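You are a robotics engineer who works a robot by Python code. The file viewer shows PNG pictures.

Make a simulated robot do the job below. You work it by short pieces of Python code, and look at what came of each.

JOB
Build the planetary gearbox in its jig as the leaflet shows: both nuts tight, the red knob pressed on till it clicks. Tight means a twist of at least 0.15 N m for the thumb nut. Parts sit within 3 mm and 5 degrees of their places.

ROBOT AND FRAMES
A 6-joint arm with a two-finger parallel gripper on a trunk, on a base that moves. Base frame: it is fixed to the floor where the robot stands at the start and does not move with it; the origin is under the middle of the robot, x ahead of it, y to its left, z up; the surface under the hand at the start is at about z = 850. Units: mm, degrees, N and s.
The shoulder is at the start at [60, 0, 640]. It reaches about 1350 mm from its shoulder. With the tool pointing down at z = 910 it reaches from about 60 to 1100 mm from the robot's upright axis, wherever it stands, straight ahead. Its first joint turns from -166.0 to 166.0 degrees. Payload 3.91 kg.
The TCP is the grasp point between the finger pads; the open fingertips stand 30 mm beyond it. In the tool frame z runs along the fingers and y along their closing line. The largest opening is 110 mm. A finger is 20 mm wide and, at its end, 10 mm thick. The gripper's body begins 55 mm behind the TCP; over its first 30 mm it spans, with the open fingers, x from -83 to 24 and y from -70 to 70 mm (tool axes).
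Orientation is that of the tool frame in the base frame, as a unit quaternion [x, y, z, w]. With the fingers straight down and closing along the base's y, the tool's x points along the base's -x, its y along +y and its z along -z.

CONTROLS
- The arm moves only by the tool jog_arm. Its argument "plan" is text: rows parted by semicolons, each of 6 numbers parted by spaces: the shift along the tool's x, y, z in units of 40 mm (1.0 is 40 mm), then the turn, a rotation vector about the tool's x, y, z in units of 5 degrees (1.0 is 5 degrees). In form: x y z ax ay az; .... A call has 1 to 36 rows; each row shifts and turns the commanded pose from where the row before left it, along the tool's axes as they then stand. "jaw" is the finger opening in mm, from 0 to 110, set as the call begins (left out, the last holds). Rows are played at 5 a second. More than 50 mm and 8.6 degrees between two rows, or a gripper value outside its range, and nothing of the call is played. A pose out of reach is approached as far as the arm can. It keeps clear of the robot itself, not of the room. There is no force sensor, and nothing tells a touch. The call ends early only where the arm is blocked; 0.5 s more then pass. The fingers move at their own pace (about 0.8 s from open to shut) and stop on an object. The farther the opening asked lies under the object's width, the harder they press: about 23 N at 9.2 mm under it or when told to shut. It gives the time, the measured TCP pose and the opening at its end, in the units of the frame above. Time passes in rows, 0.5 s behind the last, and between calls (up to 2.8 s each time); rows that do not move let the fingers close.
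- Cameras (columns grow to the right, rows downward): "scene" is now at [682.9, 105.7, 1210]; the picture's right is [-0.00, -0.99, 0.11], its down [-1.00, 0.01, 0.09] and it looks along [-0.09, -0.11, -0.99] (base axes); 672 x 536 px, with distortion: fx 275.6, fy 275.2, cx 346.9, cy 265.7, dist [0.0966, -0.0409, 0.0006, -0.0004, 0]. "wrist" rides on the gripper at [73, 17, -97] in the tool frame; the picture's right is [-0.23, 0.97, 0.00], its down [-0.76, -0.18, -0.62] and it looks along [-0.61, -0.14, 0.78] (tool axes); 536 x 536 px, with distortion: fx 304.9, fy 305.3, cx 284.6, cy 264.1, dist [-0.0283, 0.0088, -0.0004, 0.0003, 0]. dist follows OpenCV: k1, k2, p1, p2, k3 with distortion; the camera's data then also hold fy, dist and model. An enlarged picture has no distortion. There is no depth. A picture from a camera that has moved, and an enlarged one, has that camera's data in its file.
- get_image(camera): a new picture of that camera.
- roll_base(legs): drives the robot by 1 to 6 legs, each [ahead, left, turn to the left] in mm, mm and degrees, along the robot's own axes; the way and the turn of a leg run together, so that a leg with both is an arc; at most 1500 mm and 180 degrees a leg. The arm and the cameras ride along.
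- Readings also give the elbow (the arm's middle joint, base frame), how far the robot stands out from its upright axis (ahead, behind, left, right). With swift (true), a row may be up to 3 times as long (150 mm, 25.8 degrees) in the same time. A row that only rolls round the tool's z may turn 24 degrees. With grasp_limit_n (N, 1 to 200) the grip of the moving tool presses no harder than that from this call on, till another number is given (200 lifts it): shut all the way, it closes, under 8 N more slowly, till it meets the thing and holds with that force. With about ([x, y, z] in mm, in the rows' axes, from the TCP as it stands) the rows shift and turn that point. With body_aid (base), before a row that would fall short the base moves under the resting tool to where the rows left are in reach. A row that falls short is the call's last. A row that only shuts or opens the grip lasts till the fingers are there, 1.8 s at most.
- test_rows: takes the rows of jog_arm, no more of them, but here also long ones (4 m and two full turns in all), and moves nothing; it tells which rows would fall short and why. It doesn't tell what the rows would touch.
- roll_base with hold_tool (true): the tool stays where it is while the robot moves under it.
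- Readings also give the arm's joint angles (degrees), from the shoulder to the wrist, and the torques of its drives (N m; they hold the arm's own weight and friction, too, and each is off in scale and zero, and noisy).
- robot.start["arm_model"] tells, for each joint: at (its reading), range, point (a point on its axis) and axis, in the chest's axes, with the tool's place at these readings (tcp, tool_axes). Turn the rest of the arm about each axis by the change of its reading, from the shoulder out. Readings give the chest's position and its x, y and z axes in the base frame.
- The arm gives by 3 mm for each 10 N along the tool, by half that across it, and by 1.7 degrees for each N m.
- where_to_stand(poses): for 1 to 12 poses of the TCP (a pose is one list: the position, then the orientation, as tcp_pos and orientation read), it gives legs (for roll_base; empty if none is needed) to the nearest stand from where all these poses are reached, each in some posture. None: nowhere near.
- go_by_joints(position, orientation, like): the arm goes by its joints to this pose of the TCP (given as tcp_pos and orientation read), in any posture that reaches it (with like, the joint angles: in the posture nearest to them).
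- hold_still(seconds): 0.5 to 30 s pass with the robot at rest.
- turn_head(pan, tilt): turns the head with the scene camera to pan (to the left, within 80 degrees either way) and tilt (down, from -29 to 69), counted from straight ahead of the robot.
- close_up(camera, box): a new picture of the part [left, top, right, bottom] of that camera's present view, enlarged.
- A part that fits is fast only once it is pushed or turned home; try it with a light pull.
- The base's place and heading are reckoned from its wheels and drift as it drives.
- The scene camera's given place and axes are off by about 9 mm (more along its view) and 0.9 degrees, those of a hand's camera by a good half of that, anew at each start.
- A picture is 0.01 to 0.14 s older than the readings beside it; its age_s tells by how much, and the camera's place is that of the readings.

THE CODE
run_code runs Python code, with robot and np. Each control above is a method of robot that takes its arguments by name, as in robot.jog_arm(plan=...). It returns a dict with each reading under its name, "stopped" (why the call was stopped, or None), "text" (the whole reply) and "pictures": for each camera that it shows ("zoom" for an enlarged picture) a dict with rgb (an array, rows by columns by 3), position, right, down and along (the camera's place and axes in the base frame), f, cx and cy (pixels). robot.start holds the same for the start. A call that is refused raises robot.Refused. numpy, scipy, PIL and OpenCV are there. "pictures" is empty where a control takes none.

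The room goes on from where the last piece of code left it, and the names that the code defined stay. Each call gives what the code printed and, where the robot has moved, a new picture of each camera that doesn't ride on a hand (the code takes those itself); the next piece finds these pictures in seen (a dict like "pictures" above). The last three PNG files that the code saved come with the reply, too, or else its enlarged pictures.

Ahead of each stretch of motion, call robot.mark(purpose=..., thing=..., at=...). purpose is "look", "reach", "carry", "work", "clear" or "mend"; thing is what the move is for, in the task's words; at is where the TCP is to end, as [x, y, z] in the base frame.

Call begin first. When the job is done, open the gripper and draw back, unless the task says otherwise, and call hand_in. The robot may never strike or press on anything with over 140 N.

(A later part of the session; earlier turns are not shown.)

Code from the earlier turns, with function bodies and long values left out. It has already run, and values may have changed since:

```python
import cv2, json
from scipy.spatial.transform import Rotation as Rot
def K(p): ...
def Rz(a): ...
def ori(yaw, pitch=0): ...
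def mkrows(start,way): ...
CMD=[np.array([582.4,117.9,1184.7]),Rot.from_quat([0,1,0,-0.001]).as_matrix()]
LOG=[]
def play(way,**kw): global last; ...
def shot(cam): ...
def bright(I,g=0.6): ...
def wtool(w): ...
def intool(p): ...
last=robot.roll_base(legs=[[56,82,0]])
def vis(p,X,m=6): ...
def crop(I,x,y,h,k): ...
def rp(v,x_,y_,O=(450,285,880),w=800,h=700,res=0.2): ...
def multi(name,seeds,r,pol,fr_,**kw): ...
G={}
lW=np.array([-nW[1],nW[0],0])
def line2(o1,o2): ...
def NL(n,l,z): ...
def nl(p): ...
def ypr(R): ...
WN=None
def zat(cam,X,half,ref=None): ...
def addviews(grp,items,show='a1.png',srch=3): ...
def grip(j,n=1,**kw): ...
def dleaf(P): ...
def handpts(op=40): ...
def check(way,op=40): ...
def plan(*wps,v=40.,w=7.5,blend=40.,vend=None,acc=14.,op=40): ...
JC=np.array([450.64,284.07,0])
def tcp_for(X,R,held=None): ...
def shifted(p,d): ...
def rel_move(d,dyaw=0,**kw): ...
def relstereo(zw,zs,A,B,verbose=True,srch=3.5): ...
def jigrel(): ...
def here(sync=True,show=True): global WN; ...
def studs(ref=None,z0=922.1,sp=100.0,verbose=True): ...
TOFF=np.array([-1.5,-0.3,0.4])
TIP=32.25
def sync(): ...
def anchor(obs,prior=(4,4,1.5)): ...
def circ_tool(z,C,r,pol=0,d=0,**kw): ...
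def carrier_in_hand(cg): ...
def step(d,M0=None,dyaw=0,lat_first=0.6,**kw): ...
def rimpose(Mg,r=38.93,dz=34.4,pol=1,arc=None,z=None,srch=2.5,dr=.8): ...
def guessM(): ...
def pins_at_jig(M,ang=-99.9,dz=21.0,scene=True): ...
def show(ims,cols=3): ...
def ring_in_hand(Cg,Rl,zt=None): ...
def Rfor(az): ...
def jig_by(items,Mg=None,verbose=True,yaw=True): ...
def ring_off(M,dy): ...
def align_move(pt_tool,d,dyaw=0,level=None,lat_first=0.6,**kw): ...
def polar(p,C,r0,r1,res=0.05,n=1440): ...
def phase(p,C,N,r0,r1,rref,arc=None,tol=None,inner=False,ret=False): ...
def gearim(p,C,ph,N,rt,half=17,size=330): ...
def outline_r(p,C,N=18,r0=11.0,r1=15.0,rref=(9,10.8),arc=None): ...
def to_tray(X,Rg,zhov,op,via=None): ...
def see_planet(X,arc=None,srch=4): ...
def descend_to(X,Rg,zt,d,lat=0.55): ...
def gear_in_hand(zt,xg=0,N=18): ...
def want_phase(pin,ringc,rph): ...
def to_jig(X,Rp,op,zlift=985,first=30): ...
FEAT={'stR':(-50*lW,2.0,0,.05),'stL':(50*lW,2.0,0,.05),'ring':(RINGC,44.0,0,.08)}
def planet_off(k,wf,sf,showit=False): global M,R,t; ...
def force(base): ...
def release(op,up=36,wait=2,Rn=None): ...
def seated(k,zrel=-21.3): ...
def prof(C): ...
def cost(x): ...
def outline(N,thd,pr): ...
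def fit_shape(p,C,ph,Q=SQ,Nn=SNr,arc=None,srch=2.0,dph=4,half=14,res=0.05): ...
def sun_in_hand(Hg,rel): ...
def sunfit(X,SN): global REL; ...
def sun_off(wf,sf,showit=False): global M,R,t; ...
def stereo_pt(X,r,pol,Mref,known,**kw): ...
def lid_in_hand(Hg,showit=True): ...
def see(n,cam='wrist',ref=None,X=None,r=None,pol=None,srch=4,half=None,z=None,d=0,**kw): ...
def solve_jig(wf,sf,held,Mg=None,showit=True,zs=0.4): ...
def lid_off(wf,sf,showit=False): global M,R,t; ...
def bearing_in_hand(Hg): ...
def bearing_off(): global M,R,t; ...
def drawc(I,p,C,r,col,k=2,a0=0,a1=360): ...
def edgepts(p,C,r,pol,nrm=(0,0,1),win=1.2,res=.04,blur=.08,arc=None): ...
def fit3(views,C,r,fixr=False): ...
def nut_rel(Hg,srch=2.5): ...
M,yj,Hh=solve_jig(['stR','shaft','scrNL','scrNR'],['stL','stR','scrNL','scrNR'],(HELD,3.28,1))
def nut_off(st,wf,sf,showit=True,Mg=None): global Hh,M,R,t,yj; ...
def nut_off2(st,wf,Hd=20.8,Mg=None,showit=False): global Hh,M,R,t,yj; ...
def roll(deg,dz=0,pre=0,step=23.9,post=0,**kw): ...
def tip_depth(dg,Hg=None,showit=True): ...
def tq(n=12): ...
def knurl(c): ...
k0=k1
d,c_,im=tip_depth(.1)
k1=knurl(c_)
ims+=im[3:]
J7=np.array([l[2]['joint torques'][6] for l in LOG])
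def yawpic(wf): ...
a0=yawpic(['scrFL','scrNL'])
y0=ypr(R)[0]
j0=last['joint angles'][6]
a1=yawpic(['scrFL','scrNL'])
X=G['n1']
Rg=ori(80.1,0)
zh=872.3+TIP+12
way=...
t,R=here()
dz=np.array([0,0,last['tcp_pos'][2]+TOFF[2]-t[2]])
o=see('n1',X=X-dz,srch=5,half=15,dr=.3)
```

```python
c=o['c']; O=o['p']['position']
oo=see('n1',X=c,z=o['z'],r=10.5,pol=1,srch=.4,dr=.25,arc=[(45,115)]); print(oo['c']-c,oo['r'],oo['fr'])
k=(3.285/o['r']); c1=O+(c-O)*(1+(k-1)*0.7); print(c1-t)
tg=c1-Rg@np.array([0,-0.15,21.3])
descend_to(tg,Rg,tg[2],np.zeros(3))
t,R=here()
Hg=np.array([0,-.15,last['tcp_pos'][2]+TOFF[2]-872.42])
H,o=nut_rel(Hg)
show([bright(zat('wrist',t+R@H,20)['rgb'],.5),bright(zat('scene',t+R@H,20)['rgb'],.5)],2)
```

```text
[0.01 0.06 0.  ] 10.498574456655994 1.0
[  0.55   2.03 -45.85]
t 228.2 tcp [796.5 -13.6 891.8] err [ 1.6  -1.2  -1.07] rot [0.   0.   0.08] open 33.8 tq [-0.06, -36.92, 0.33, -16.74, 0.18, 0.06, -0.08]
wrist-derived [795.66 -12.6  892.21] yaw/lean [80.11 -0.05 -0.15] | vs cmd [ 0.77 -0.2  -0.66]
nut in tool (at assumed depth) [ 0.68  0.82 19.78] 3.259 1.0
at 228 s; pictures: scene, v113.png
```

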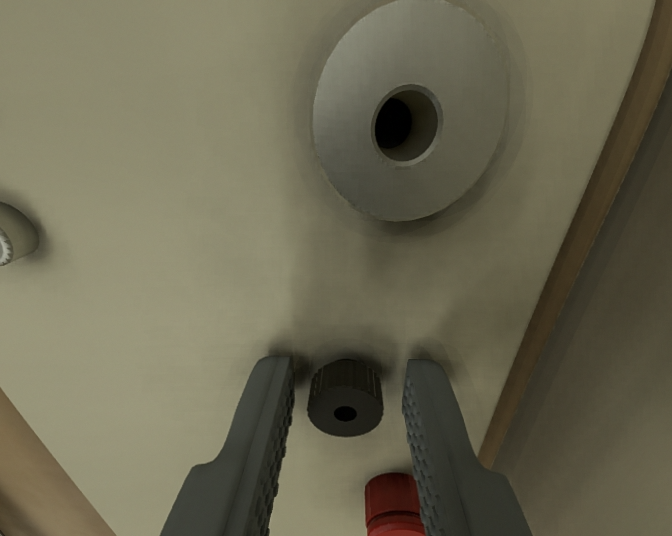

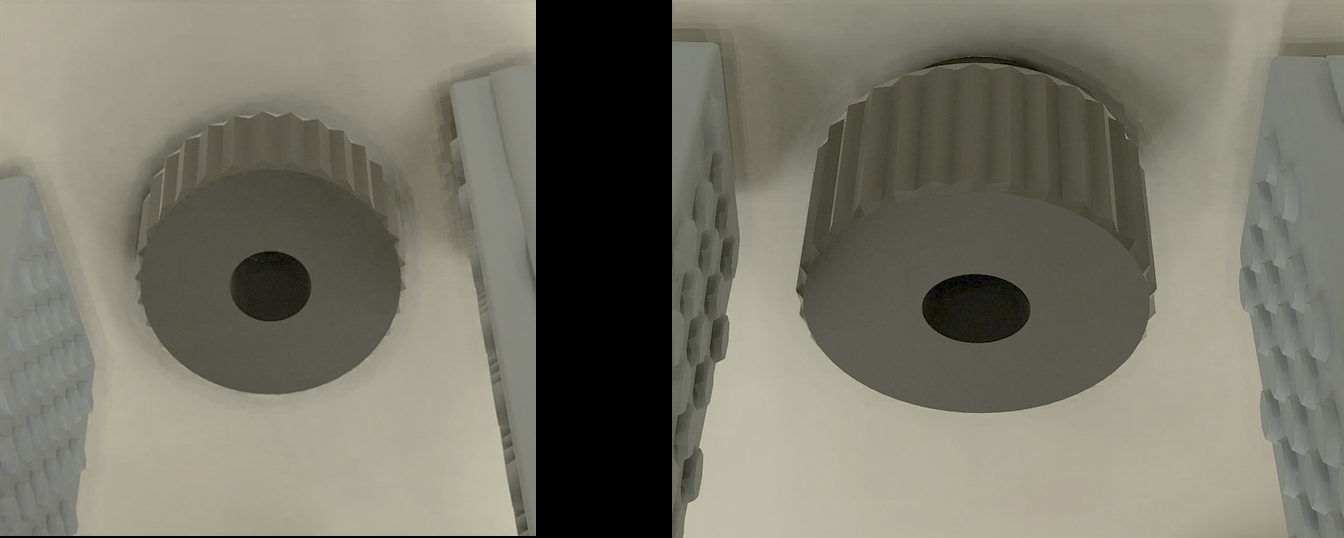

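```python
grip(0); t,R=here()
H,o=nut_rel(Hg)
def nut_in_hand(Hg):
    t,R=wtool(WN); z=zat('wrist',t+R@Hg,13); O=np.array(intool(z)['position'])
    c,r1,f1,im1,_=circ_tool(z,Hg,3.28,0,srch=2,dr=.2,res=.04,blur=.08)
    c2,r2,f2,im2,P=circ_tool(z,c,10.44,0,srch=.3,dr=.25,arc=[(-35,35)],res=.05,blur=.08)
    ro=np.median(np.linalg.norm((P-c)[:,:2],axis=1)); print('hole',c,round(r1,3),round(f1,2),'face r',round(ro,3),round(f2,2)); return c,r1,ro,O
c,r1,ro,O=nut_in_hand(Hg)
print(O+(c-O)*3.28/r1, O+(c-O)*10.5/ro)
SR_=JC-lW*50+[0,0,922.1]; Rp=ori(110,0)
X=tcp_for(SR_+[0,0,11],Rp,np.array([0,0,35.]))
way=plan((np.r_[CMD[0][:2],980],CMD[1]),(NL(715,310,988),CMD[1]),(NL(570,405,992),CMD[1]),(NL(405,400,990),ori(100)),(np.r_[X[:2],985],Rp),(X,Rp),blend=[50,70,60,50,15],vend=7,acc=11,op=22)
print(robot.test_rows(plan=mkrows(CMD,way[:36]))['text'][:100])
print([(np.round(nl(p)).tolist(),round(ypr(R_)[0]),check([(p,R_)],22)['leaf'][0]) for p,R_ in way[12:]])
```

```text
t 228.8 tcp [796.4 -13.4 891.5] err [ 0.74 -0.8  -0.71] rot [ 0.15 -0.05  0.07] open 20.7 tq [0.23, -36.29, 0.33, -17.05, 0.23, 0.17, -0.02]
wrist-derived [795.56 -12.36 891.91] yaw/lean [80.11 -0.11 -0.13] | vs cmd [-0.1   0.24 -0.3 ]
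nut in tool (at assumed depth) [ 1.   -0.1  19.78] 3.276 1.0
hole [ 1.03 -0.11 19.78] 3.28 1.0 face r 10.483 1.0
[ 1.03 -0.11 19.77] [ 0.91 -0.14 19.98]
22 rows {'leaf': (36.3, (21, 'wcam')), 'wall': (26.0, (1, 'body')), 'forearm': (22.5, 0), 'upperarm': (30.7, 0)}
every row is in reach
[([560.0, 398.0, 992.0], 82, 51.1), ([521.0, 403.0, 991.0], 86, 50.7), ([482.0, 402.0, 991.0], 91, 54.5), ([442.0, 401.0, 990.0], 96, 65.9), ([410.0, 383.0, 989.0], 101, 67.4), ([400.0, 354.0, 988.0], 105, 55.4), ([397.0, 329.0, 986.0], 108, 47.5), ([396.0, 312.0, 983.0], 109, 43.9), ([395.0, 307.0, 973.0], 110, 38.6), ([395.0, 307.0, 968.0], 110, 36.3)]
at 229 s; pictures: scene, 1222_zoom.png, 1223_zoom.png
```

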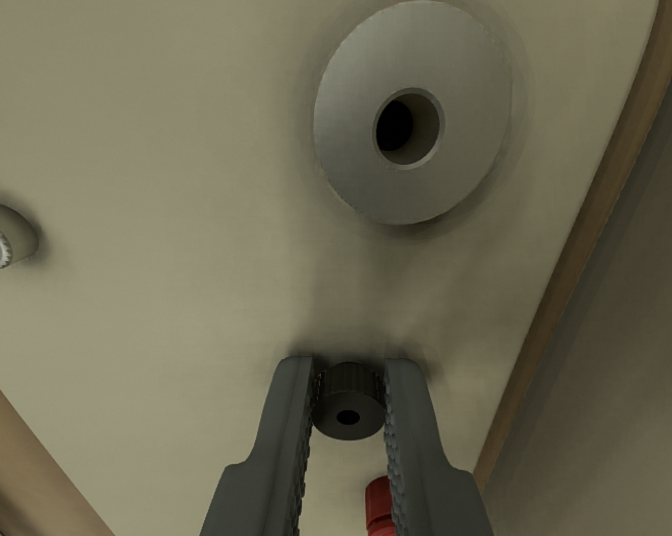

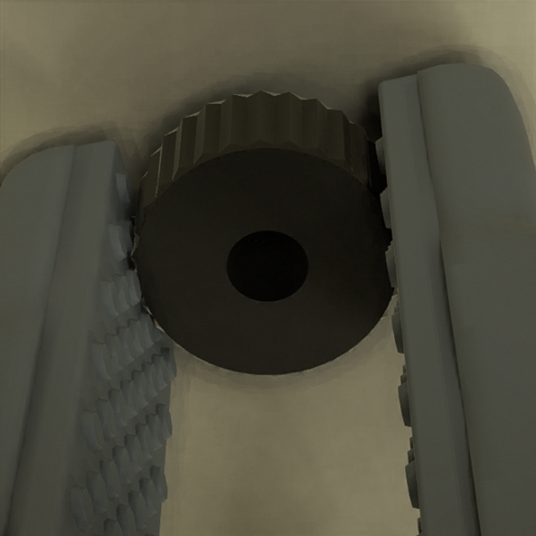

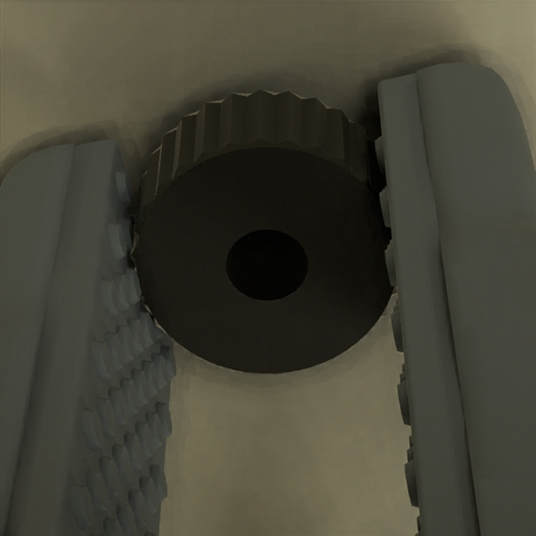

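```python
HELD=np.array([1.0,-0.12,19.8]); NB=HELD+[0,0,14.3]
X=tcp_for(SR_+[0,0,11],Rp,NB)
way=plan((np.r_[CMD[0][:2],980],CMD[1]),(NL(715,310,988),CMD[1]),(NL(570,405,992),CMD[1]),(NL(405,400,990),ori(100)),(np.r_[X[:2],985],Rp),(X,Rp),blend=[50,70,60,50,15],vend=7,acc=11,op=22)
robot.mark(purpose='carry',thing='second thumb nut',at=list(X-[0,0,20]))
play(way); base=list(last['joint torques'])
t,R=here()
H,o=nut_rel(HELD)
Xs=guessM()+FEAT['stR'][0]
show([WN['rgb'],bright(zat('wrist',Xs,22)['rgb']),bright(zat('scene',Xs,22)['rgb'])],3)
```

```text
22 rows {'leaf': (36.4, (21, 'wcam')), 'wall': (26.0, (1, 'body')), 'forearm': (22.6, 0), 'upperarm': (30.7, 0)}
t 233.7 tcp [442.8 236.2 969. ] err [1.21 0.49 1.8 ] rot [-0.09  0.07 -0.46] open 20.7 tq [-0.32, -2.24, -0.03, -16.84, 0.1, 0.02, -0.02]
wrist-derived [441.28 236.86 968.63] yaw/lean [109.62  -0.06  -0.16] | vs cmd [-0.31  1.14  1.43]
nut in tool (at assumed depth) [ 0.97 -0.09 19.8 ] 3.287 1.0
at 234 s; pictures: scene, v114.png
```

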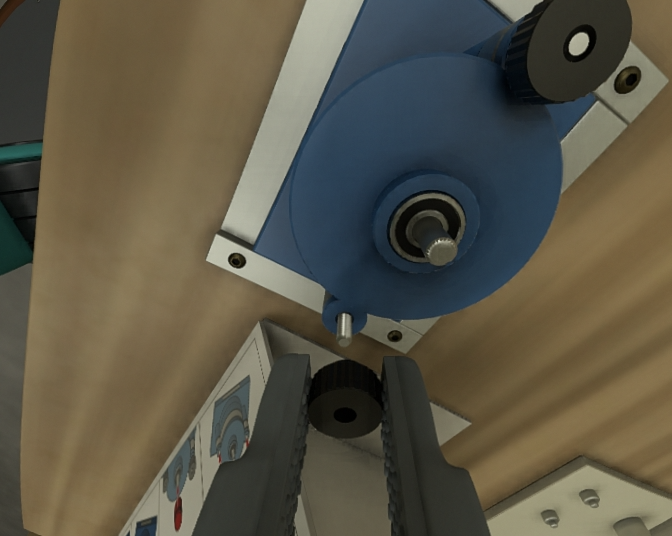

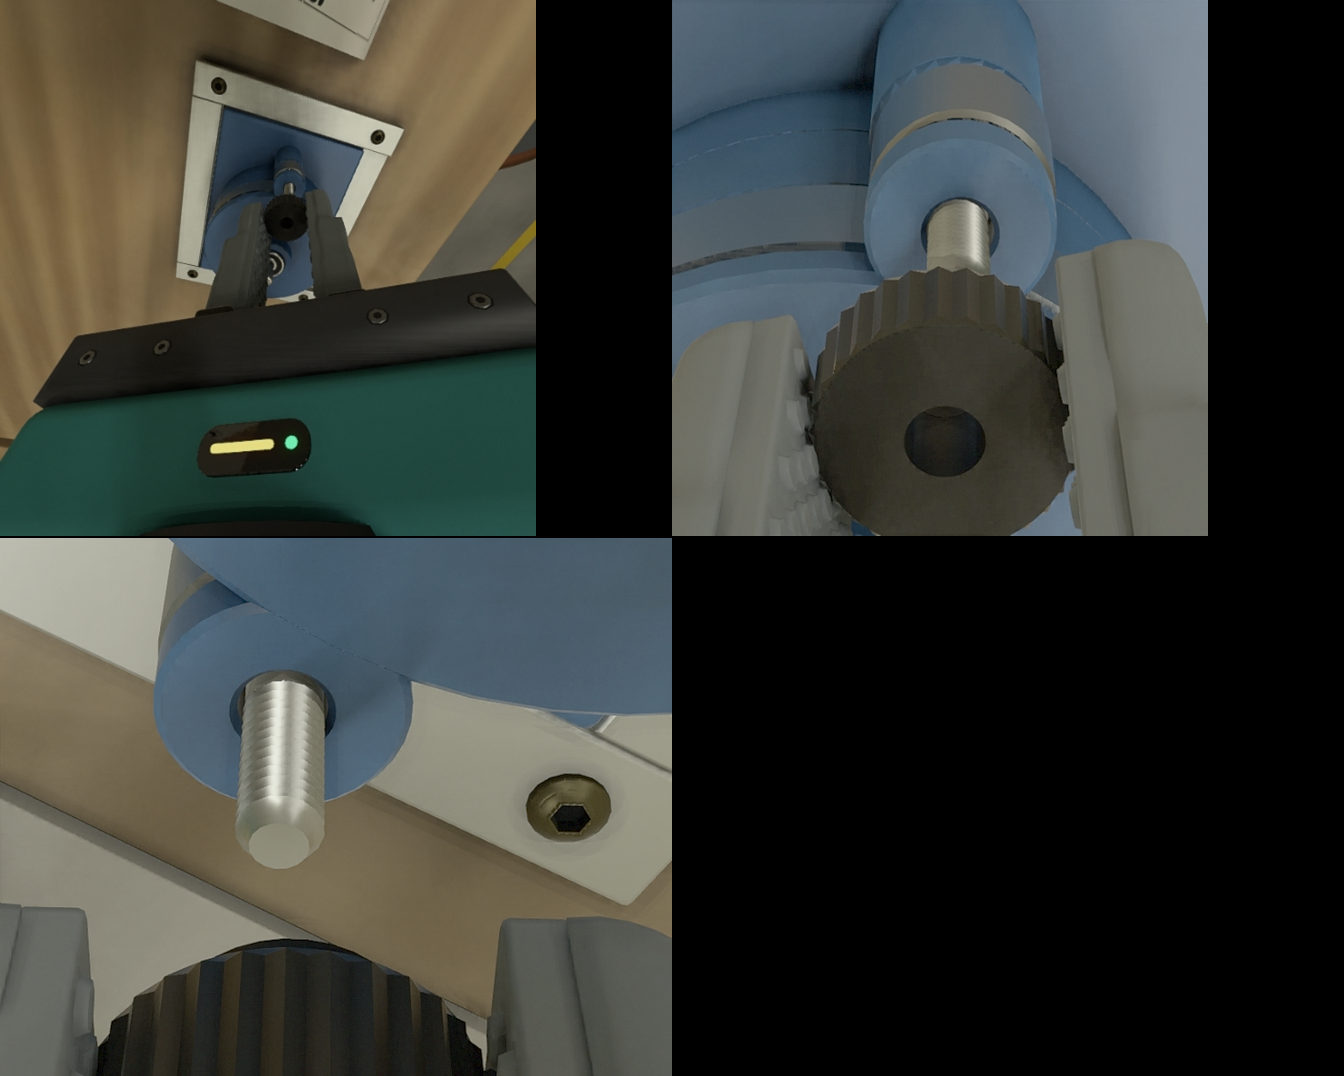

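```python
WF=['scrFR','scrNR','scrFL']; SF=['stR','stL','scrNR','scrFR','scrFL']
off=nut_off('stR',WF,SF)
off=nut_off('stR',WF,SF,Mg=M,showit=False)
off2=nut_off2('stR',WF,Hd=19.8)
```

```text
jig [-1.64  0.4   0.19] sd [0.11 0.22 0.33] yaw 0.14 scene [1.21 2.52 0.07] dH [-0.05 -0.01  0.02] maxres 2.9 ['sscrFR:0.72']
stud - nut bottom [ -1.18   0.24 -12.99] held [ 0.95 -0.13 19.82] yaw/lean [109.62  -0.06  -0.16]
jig [ 0.01 -0.02 -0.03] sd [0.11 0.22 0.33] yaw 0.14 scene [1.22 2.5  0.03] dH [-0.05 -0.01  0.03] maxres 2.8 ['sscrFR:0.72']
stud - nut bottom [ -1.16   0.21 -13.01] held [ 0.95 -0.13 19.83] yaw/lean [109.62  -0.06  -0.16]
jig [-1.35  0.53  0.13] sd [0.18 0.25 0.4 ] yaw -0.02 scene [0. 0. 0.] dH [0. 0. 0.] maxres 0.2 []
nut in tool (at assumed depth) [ 0.97 -0.09 19.8 ] 3.288 1.0
stud - nut bottom [ -0.99   0.43 -13.07] yaw/lean [109.62  -0.06  -0.16]
at 234 s; pictures: v115.png
```

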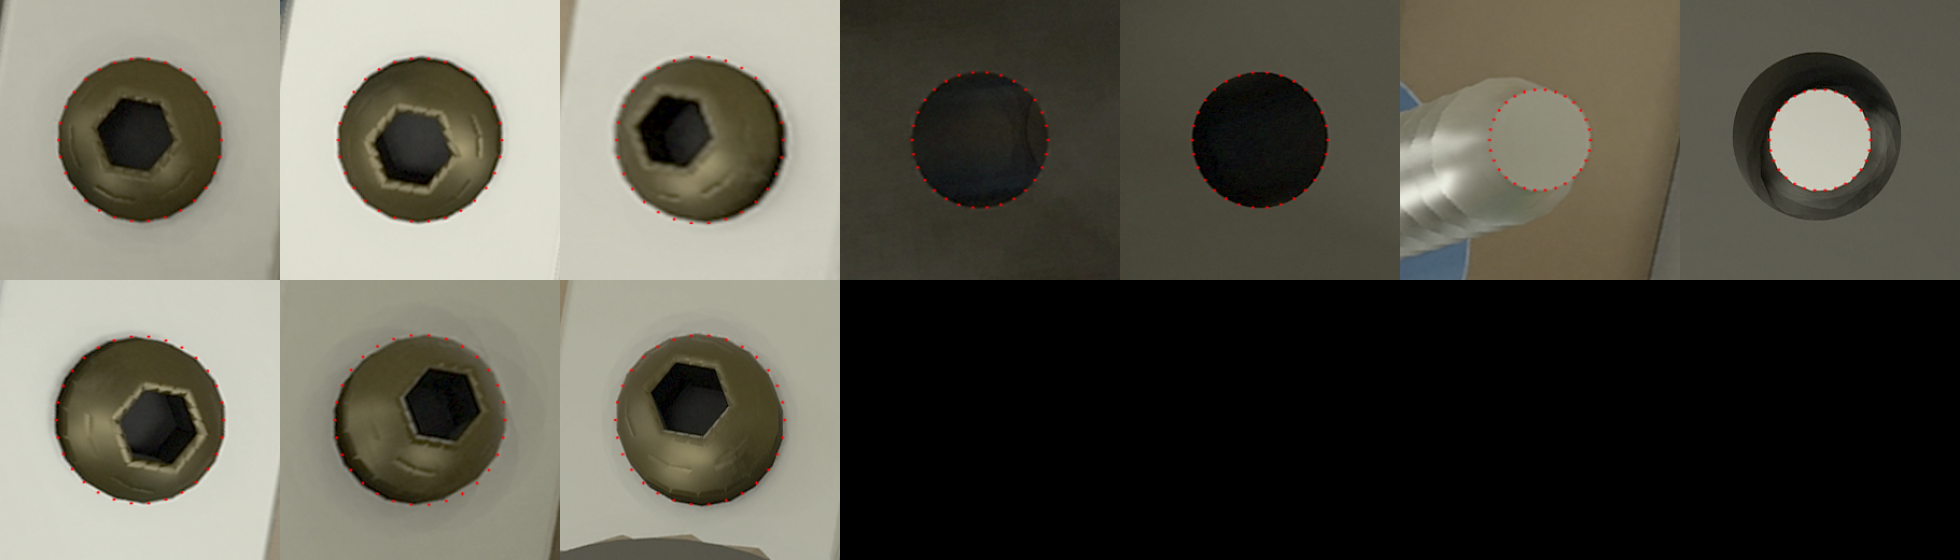

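```python
align_move(NB,[-1.0,0.25,-11.6],lat_first=0.5,v=6)
base=list(last['joint torques'])
off2=nut_off2('stR',WF,Hd=19.8)
SF=['stL','scrNR','scrFL']
off=nut_off('stR',WF,SF,Mg=M)
Xs=M+FEAT['stR'][0]
show([bright(zat('wrist',Xs,20)['rgb']),bright(zat('scene',Xs,20)['rgb'])],3)
```

```text
t 234.9 tcp [442.5 238.  957.2] err [2.22 0.89 0.17] rot [-0.   -0.09  0.07] open 20.7 tq [0.23, -2.29, 0.13, -17.61, 0.21, 0.07, -0.15]
jig [-0.03  0.84  0.13] sd [0.18 0.24 0.38] yaw 0.01 scene [0. 0. 0.] dH [0. 0. 0.] maxres 0.3 ['wscrFL:0.79']
nut in tool (at assumed depth) [ 0.97 -0.09 19.8 ] 3.283 1.0
stud - nut bottom [ 0.62 -1.02 -1.27] yaw/lean [109.67  -0.02  -0.23]
jig [-0.21 -0.01 -0.07] sd [0.13 0.22 0.32] yaw 0.1 scene [0.94 2.52 0.57] dH [ 0.07  0.03 -0.17] maxres 1.0 ['wscrFL:0.79', 'sscrFL:0.43']
stud - nut bottom [ 0.46 -0.96 -1.51] held [ 1.07 -0.09 19.63] yaw/lean [109.67  -0.02  -0.23]
at 235 s; pictures: scene, v116.png, v117.png
```

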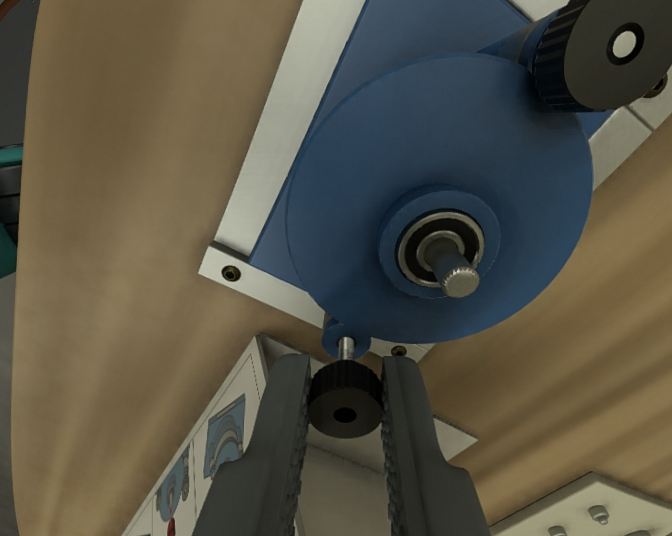

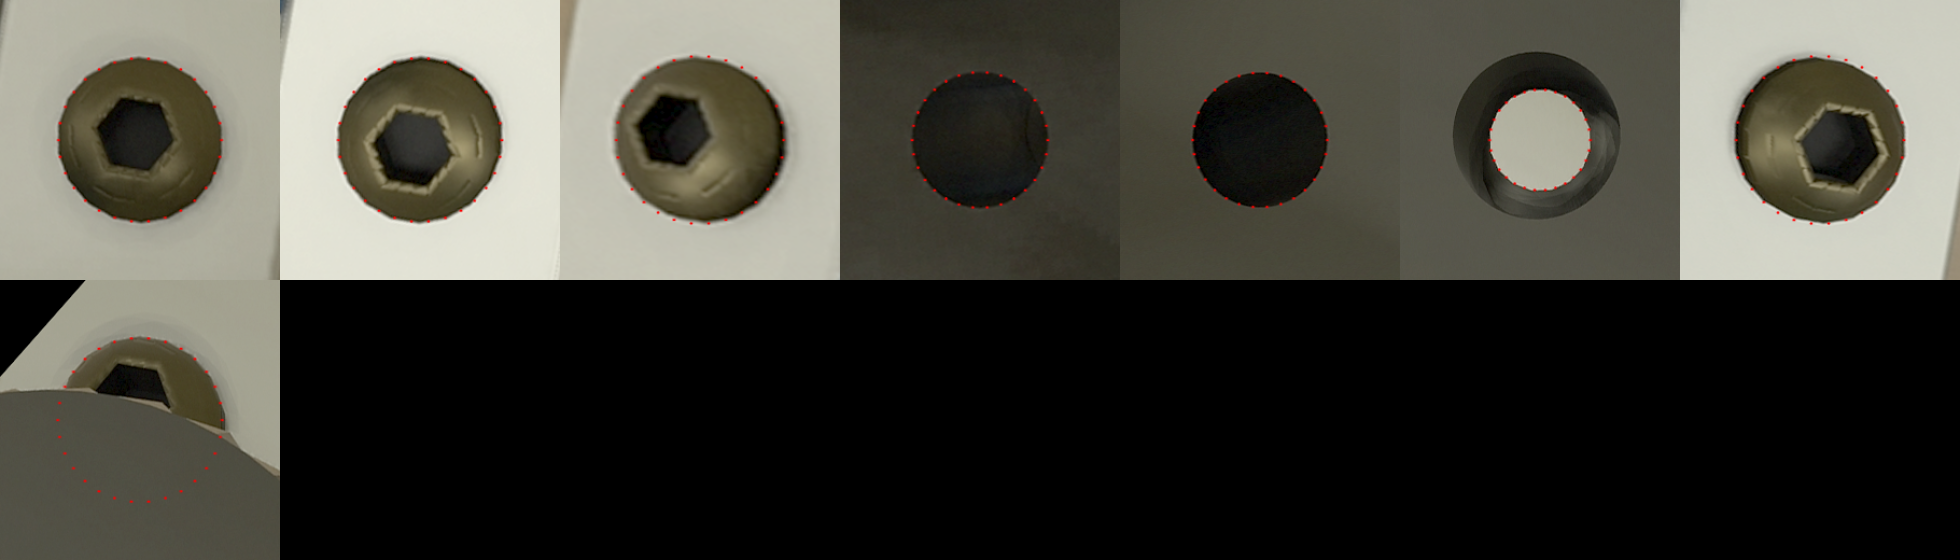

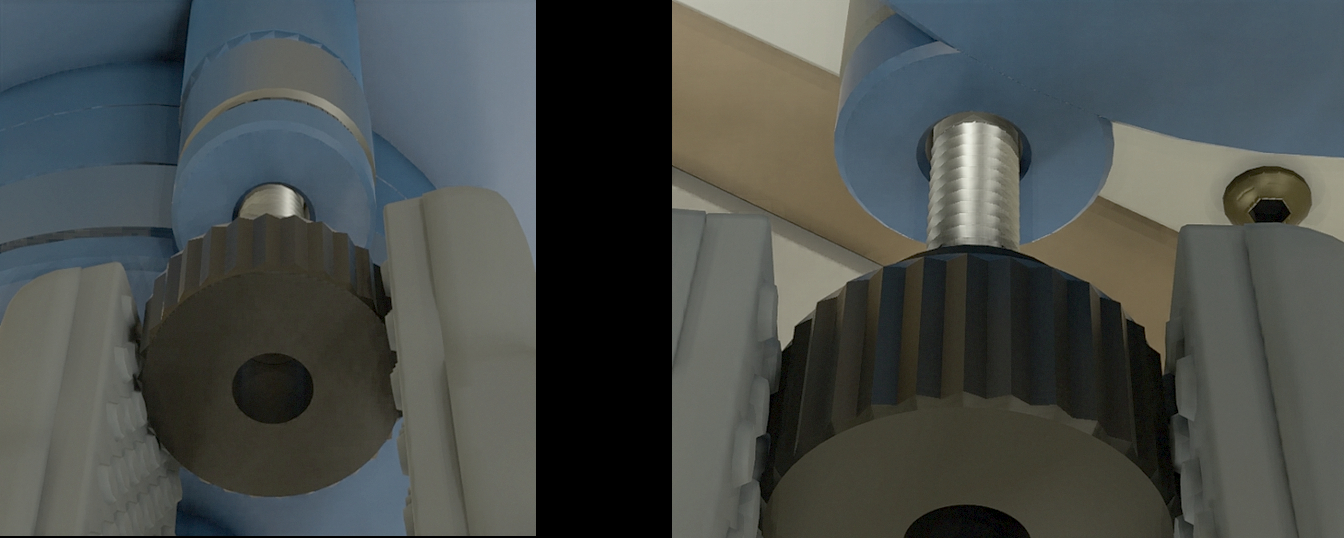

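```python
align_move(NB,[0.3,-0.55,-5.0],lat_first=0.1,v=3,vend=2)
force(base)
off2=nut_off2('stR',WF,Hd=19.8)
Xs=M+FEAT['stR'][0]
show([bright(zat('wrist',Xs,20)['rgb']),bright(zat('scene',Xs,20)['rgb'])],3)
```

```text
t 235.6 tcp [441.4 236.8 954.4] err [ 1.51 -0.87  1.88] rot [-0.02  0.02 -0.13] open 20.7 tq [-0.47, -0.28, 0.17, -15.5, 0.7, -0.36, -0.08]
force rad/tan/up [-1.7 -2.1  4.7]
jig [-2.14  0.2  -0.03] sd [0.18 0.25 0.37] yaw -0.03 scene [0. 0. 0.] dH [0. 0. 0.] maxres 0.2 ['wscrFL:0.75']
nut in tool (at assumed depth) [ 0.96 -0.09 19.8 ] 3.282 1.0
stud - nut bottom [-0.37 -0.46  1.37] yaw/lean [109.59  -0.09  -0.25]
at 236 s; pictures: scene, v118.png
```

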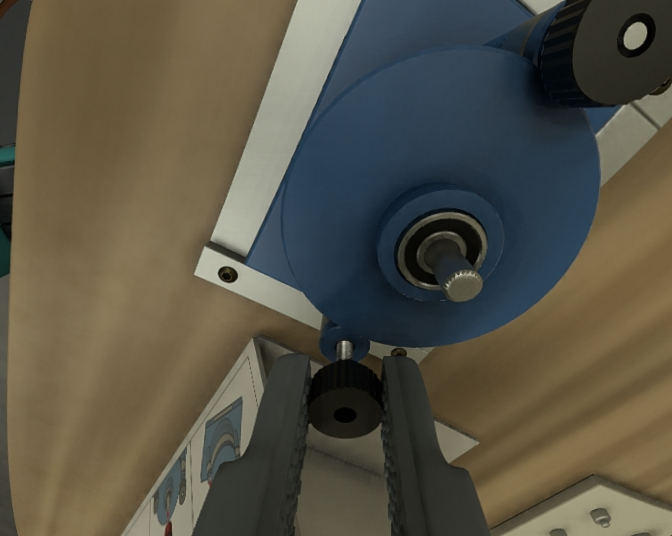

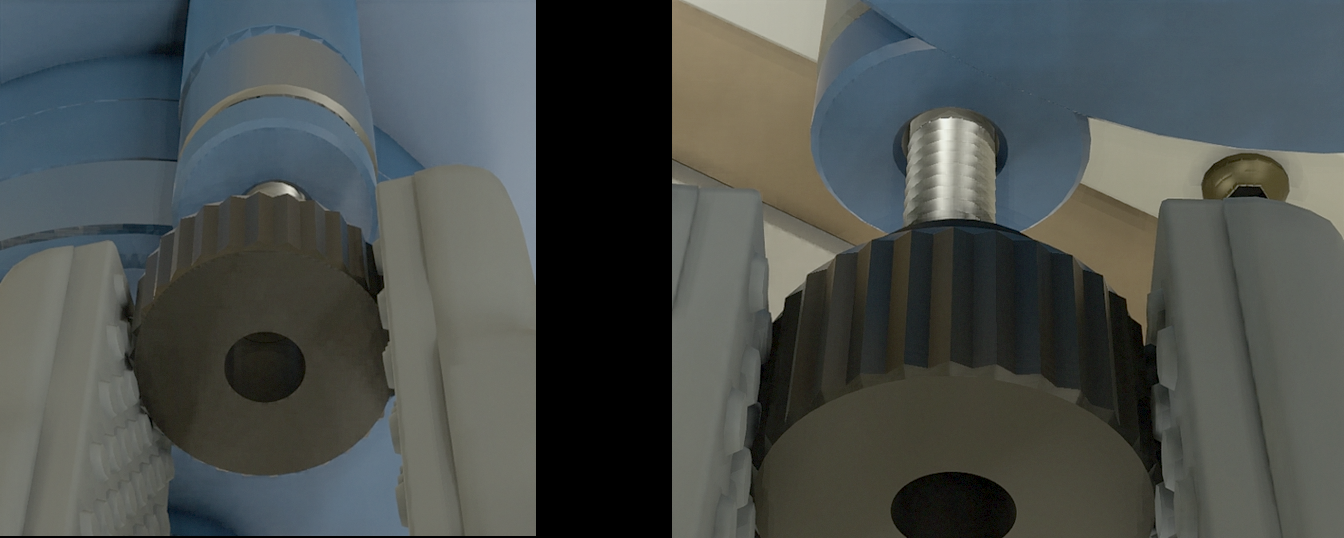

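```python
align_move(NB,[-0.3,-0.5,-2.5],lat_first=0.05,v=2,vend=2)
force(base)
off2=nut_off2('stR',WF,Hd=19.8)
```

```text
t 236.3 tcp [442.4 236.6 951.2] err [ 1.03 -0.5  -0.41] rot [ 0.07  0.04 -0.05] open 20.6 tq [-0.35, -0.66, 0.54, -18.15, 0.2, -0.47, -0.14]
force rad/tan/up [-2.7 -0.4  0.7]
jig [-1.    0.31  0.3 ] sd [0.18 0.25 0.37] yaw -0.05 scene [0. 0. 0.] dH [0. 0. 0.] maxres 0.3 ['wscrFL:0.74']
nut in tool (at assumed depth) [ 0.92 -0.1  19.8 ] 3.272 1.0
stud - nut bottom [-0.22 -0.21  4.9 ] yaw/lean [109.57  -0.13  -0.22]
at 236 s; pictures: scene, 1299_zoom.png, 1300_zoom.png, 1301_zoom.png
```

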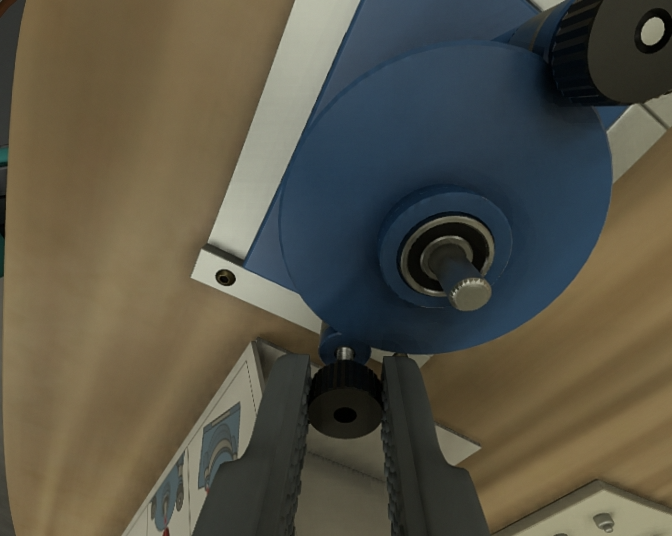

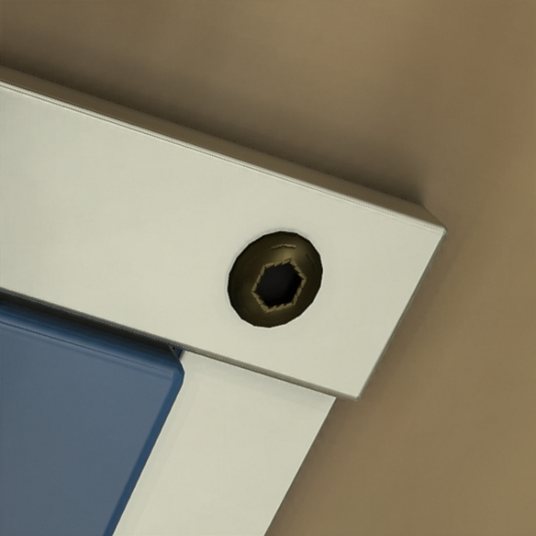

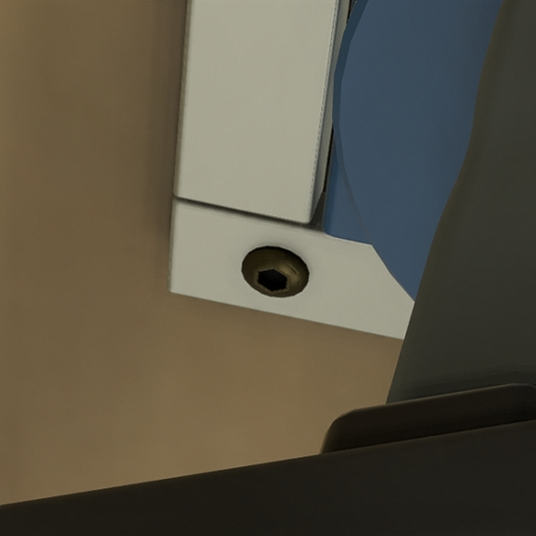

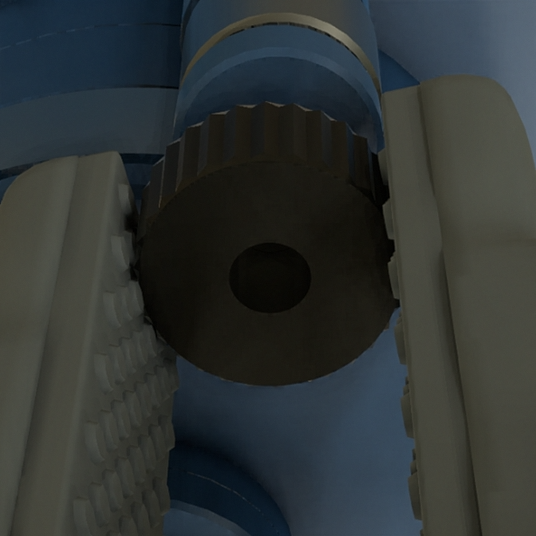

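```python
align_move(NB,[-0.2,-0.1,-6.0],lat_first=0.3,v=3,vend=2)
force(base)
off2=nut_off2('stR',WF,Hd=19.8)
d,c_,im=tip_depth(4.3); print(d)
p_,R_=CMD[0].copy(),CMD[1].copy(); X=p_+R_@c_
angs=np.linspace(0,-132,9)[1:]
way=plan(*[(X-Rz(a_)@R_@c_+[0,0,a_/132*.4],Rz(a_)@R_) for a_ in angs],v=40,w=8.4,blend=0,acc=30,op=22)
show(im[2:],2)
```

```text
t 237.1 tcp [441.6 235.8 945.8] err [ 0.26 -1.06  0.74] rot [ 0.06 -0.16  0.13] open 20.6 tq [-0.14, 0.38, 0.39, -13.41, -0.15, 0.24, -0.07]
force rad/tan/up [0.6 0.9 7.4]
jig [-1.3   0.11  0.09] sd [0.18 0.25 0.36] yaw 0.03 scene [0. 0. 0.] dH [0. 0. 0.] maxres 0.2 ['wscrFL:0.71']
nut in tool (at assumed depth) [ 1.06 -0.07 19.8 ] 3.277 0.89
stud - nut bottom [ 0.25  0.42 10.09] yaw/lean [109.66   0.01  -0.05]
nut [ 1.06 -0.1  19.8 ] 1.0 hole [0.03 0.02 0.  ] 0.81 tip depth 4.42 0.95
4.419663756466634
17 rows {'leaf': (18.3, (16, 'head')), 'wall': (362.5, (14, 'head')), 'forearm': (101.9, 16), 'upperarm': (124.2, 5)}
at 237 s; pictures: scene, v119.png
```

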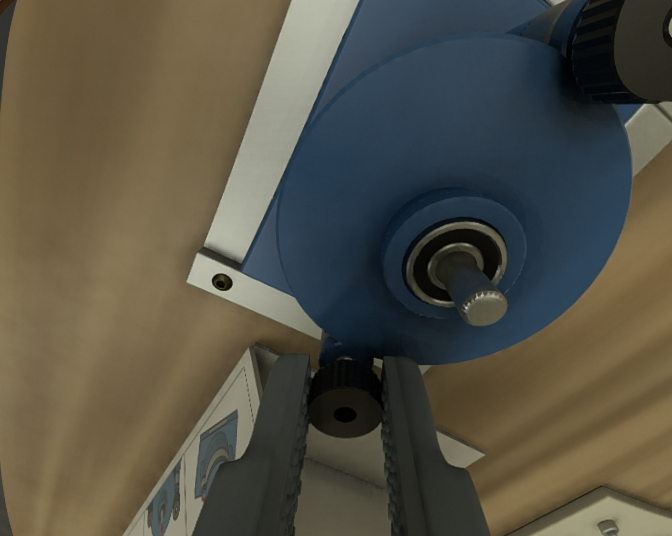

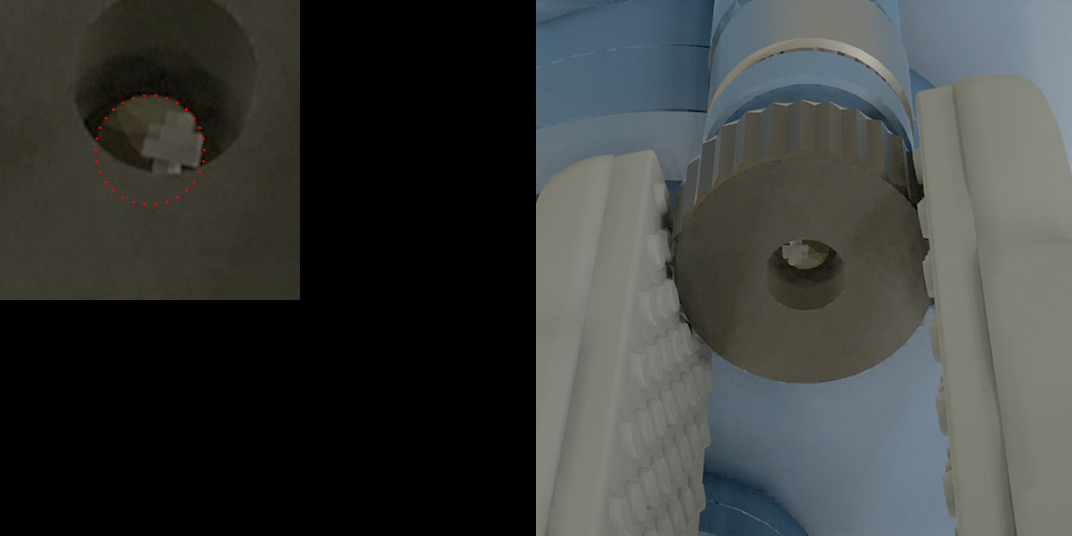

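```python
way=plan(*[(X-Rz(a_)@R_@c_,Rz(a_)@R_) for a_ in angs],v=40,w=8.4,blend=0,acc=30,op=22)
robot.mark(purpose='work',thing='screw the second thumb nut down',at=[442,234.8,944])
play(way); force(base)
t,R=here(); d,c_,im=tip_depth(4.0)
SN=shot('scene')
show([WN['rgb']]+im[2:],3)
```

```text
17 rows {'leaf': (18.3, (16, 'head')), 'wall': (362.5, (14, 'head')), 'forearm': (102.1, 16), 'upperarm': (124.2, 5)}
t 240.9 tcp [444.3 233.9 945.7] err [ 3.46 -1.03 -0.65] rot [ 0.06 -0.18  0.44] open 20.6 tq [-0.37, 0.1, 0.17, -15.51, 0.19, -0.06, -0.13]
force rad/tan/up [-0.9 -0.4  4.5]
wrist-derived [442.15 235.5  946.5 ] yaw/lean [-21.91   0.23   0.22] | vs cmd [1.3  0.57 0.15]
nut [ 0.95 -0.13 19.8 ] 1.0 hole [0.02 0.01 0.  ] 0.85 tip depth 4.02 1.0
at 241 s; pictures: scene, v120.png
```

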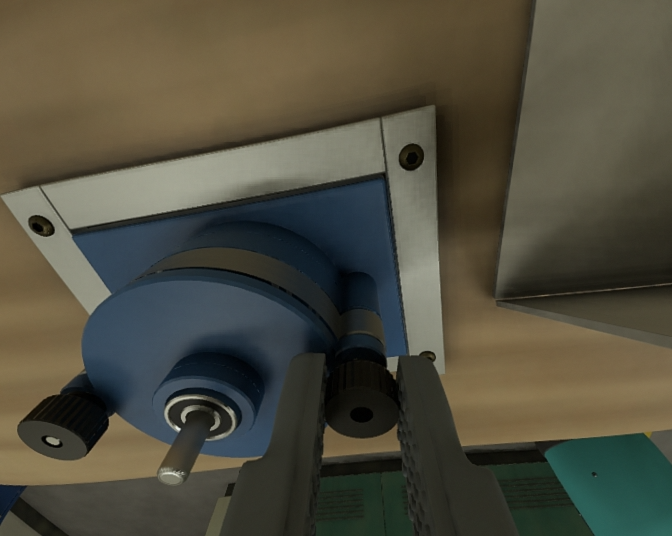

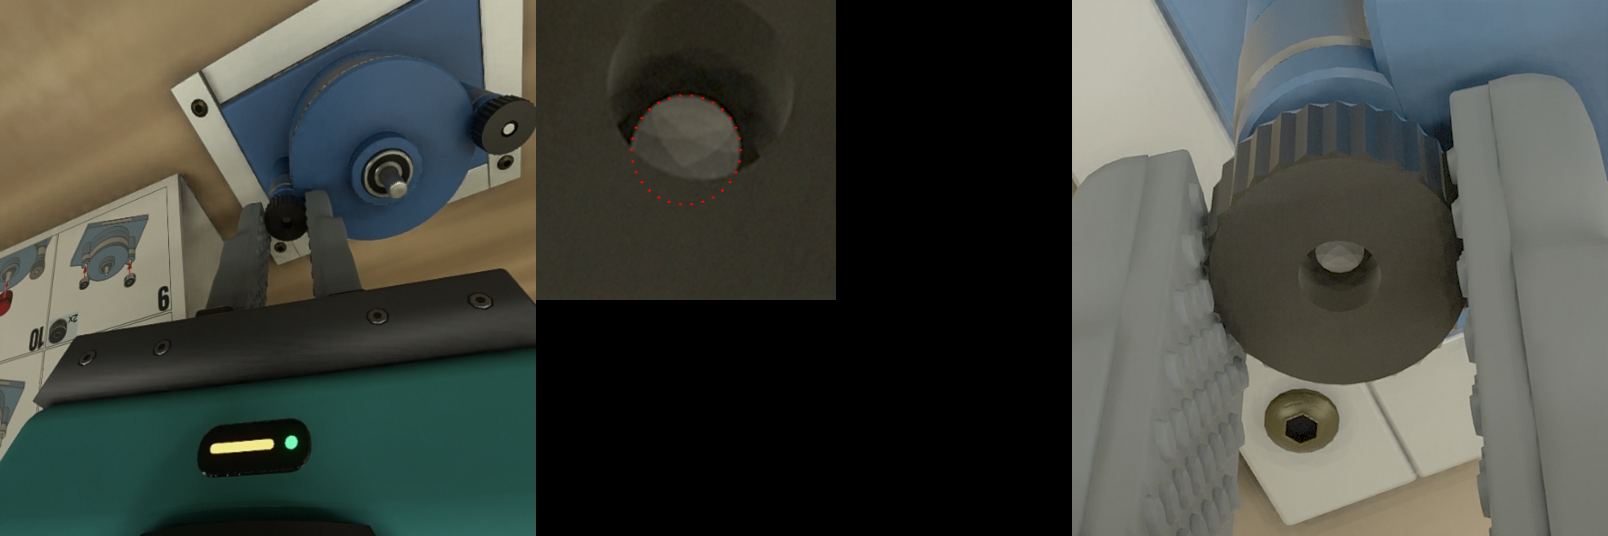

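```python
def back(deg,shift=(0,0,0),op=29):
    p_,R_=CMD[0].copy(),CMD[1].copy(); p2=p_+np.array(shift,float); rz=lambda x: R_@Rot.from_rotvec([0,0,-np.radians(x)]).as_matrix()
    n=int(np.ceil((deg-8)/23.5+0.3)); w=np.ones(n); w[-1]=.7; a=8+np.cumsum(w)/w.sum()*(deg-8)
    way=[(p_,R_),(p2,rz(8))]+[(p2,rz(x)) for x in a]
    return play(way,jaw=op)
sh=R@np.array([0.85,0.,0])
back(136,sh); t,R=here()
print(check([tuple(CMD)],29))
Hg=np.array([0,-.1,last['tcp_pos'][2]+TOFF[2]-922.1-4.0]); c,r1,ro,O=nut_in_hand(Hg); print(O+(c-O)*3.28/r1, O+(c-O)*10.49/ro)
Mq,yq,_=solve_jig(WF,[],None,showit=False); print('stud in tool',R.T@(Mq+Rz(yq)@FEAT['stR'][0]-t))
show([WN['rgb']],1)
```

```text
t 243.4 tcp [442.  235.5 942.4] err [ 0.64 -0.32 -4.1 ] rot [-0.35  0.04 -0.01] open 28.6 tq [-0.19, -1.99, 0.14, -17.41, 0.26, 0.24, -0.08]
wrist-derived [440.93 234.92 943.11] yaw/lean [114.07   0.17  -0.13] | vs cmd [-0.43 -0.9  -3.39]
{'leaf': (20.1, (0, 'wcam')), 'wall': (412.8, (0, 'wcam')), 'forearm': (101.5, 0), 'upperarm': (124.3, 0)}
hole [-0.09 -0.13 16.7 ] 3.29 0.81 face r 10.503 1.0
[ 0.13 -0.08 16.33] [ 0.   -0.11 16.55]
jig [-1.45  0.74  0.13] sd [0.18 0.25 0.35] yaw 0.06 scene [0. 0. 0.] dH [0. 0. 0.] maxres 0.4 ['wscrFL:0.72']
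stud in tool [-0.33 -0.24 20.57]
at 243 s; pictures: scene, v121.png
```

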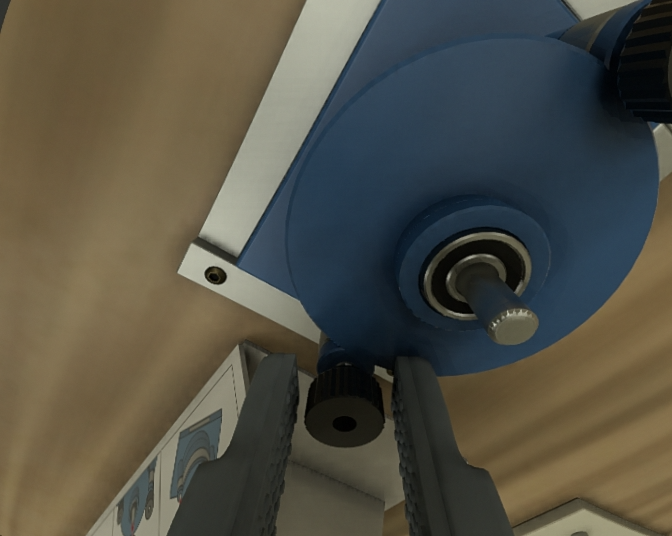

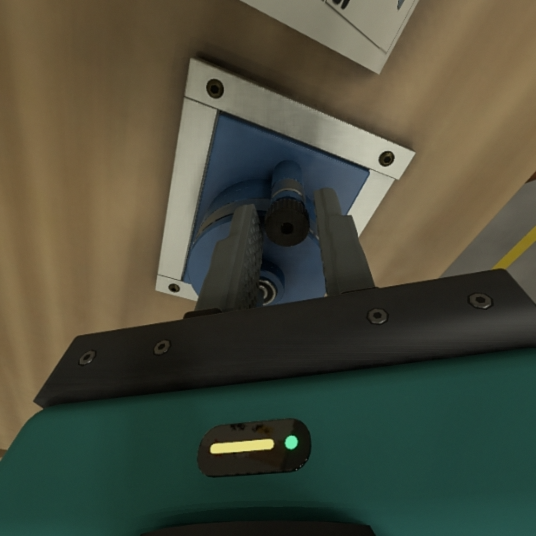

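```python
dg=4.02; ims=[]; HIST=[]
for i in range(4):
    if i==1: back(136,(0,0,1.2))
    elif i>1: roll(-136,pre=1,jaw=29)
    roll(136,pre=1,jaw=0); F,_=force(base)
    t,R=here(show=False); dg-=136/360
    Hg=np.array([0,-.1,last['tcp_pos'][2]+TOFF[2]-922.1-dg]); d,c_,im=tip_depth(dg,Hg); ims+=im[3:]; HIST.append(d); print('yaw',ypr(R),'expected',round(dg,2))
    if abs(d-dg)>0.6 or np.abs(F).max()>13: break
show([cv2.resize(i,(400,400)) for i in ims],4)
```

```text
t 245.8 tcp [442.4 235.1 941.9] err [ 1.47  0.18 -1.21] rot [ 0.27  0.26 -0.08] open 20.8 tq [-0.48, -3.74, 0.51, -18.11, -0.45, 0.68, -0.26]
force rad/tan/up [ 2.5  1.6 -2.3]
nut [-0.32 -0.09 16.56] 0.92 hole [0.02 0.01 0.  ] 0.86 tip depth 3.66 1.0
yaw [-22.07   0.03   0.27] expected 3.64
t 248.3 tcp [442.1 234.4 943.5] err [ 0.51 -0.11 -0.15] rot [-0.18 -0.03  0.31] open 29.0 tq [0.32, -1.32, 0.02, -17.15, 0.14, 0.21, -0.01]
t 250.7 tcp [441.4 234.5 944.9] err [-0.19 -0.01  1.25] rot [ 0.24  0.28 -0.08] open 20.2 tq [0.63, -0.11, 0.15, -18.91, -1.19, -1.49, -0.18]
force rad/tan/up [-6.5  4.8  1.1]
nut [-1.64 -0.29 19.94] 1.0 hole [0.14 0.01 0.  ] 0.85 tip depth 3.46 1.0
yaw [-22.25  -0.37   0.45] expected 3.26
t 253.2 tcp [443.1 233.5 944.1] err [ 3.44 -1.33 -0.59] rot [-0.26 -0.5   0.24] open 28.5 tq [0.1, -1.37, 0.18, -17.3, 0.11, 0.16, -0.07]
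t 255.6 tcp [441.4 234.8 944.2] err [ 1.74 -0.03 -0.49] rot [-0.18 -0.2   0.69] open 20.9 tq [0.65, -1.87, 0.24, -20.09, -0.99, -1.71, -0.19]
force rad/tan/up [-6.8  4.2 -1.3]
nut [-1.87 -0.17 19.61] 1.0 hole [0.06 0.03 0.  ] 0.77 tip depth 2.96 1.0
yaw [-21.68  -0.07   0.25] expected 2.89
t 258.1 tcp [443.4 234.8 944.7] err [ 4.09 -1.09 -0.07] rot [-0.37 -0.26 -0.08] open 29.2 tq [0.11, -1.54, 0.38, -17.85, 0.18, 0.12, -0.08]
t 260.5 tcp [442.9 234.9 944.4] err [ 3.59 -0.99 -0.37] rot [-0.09  0.14 -0.33] open 20.4 tq [-0.23, -1.66, 0.69, -17.45, -0.66, 0.63, -0.21]
force rad/tan/up [ 1.6  2.5 -0. ]
nut [-1.01 -0.16 20.19] 1.0 hole [0.06 0.   0.  ] 0.75 tip depth 2.56 1.0
yaw [-22.11  -0.11   0.27] expected 2.51
at 261 s; pictures: scene, v122.png
```

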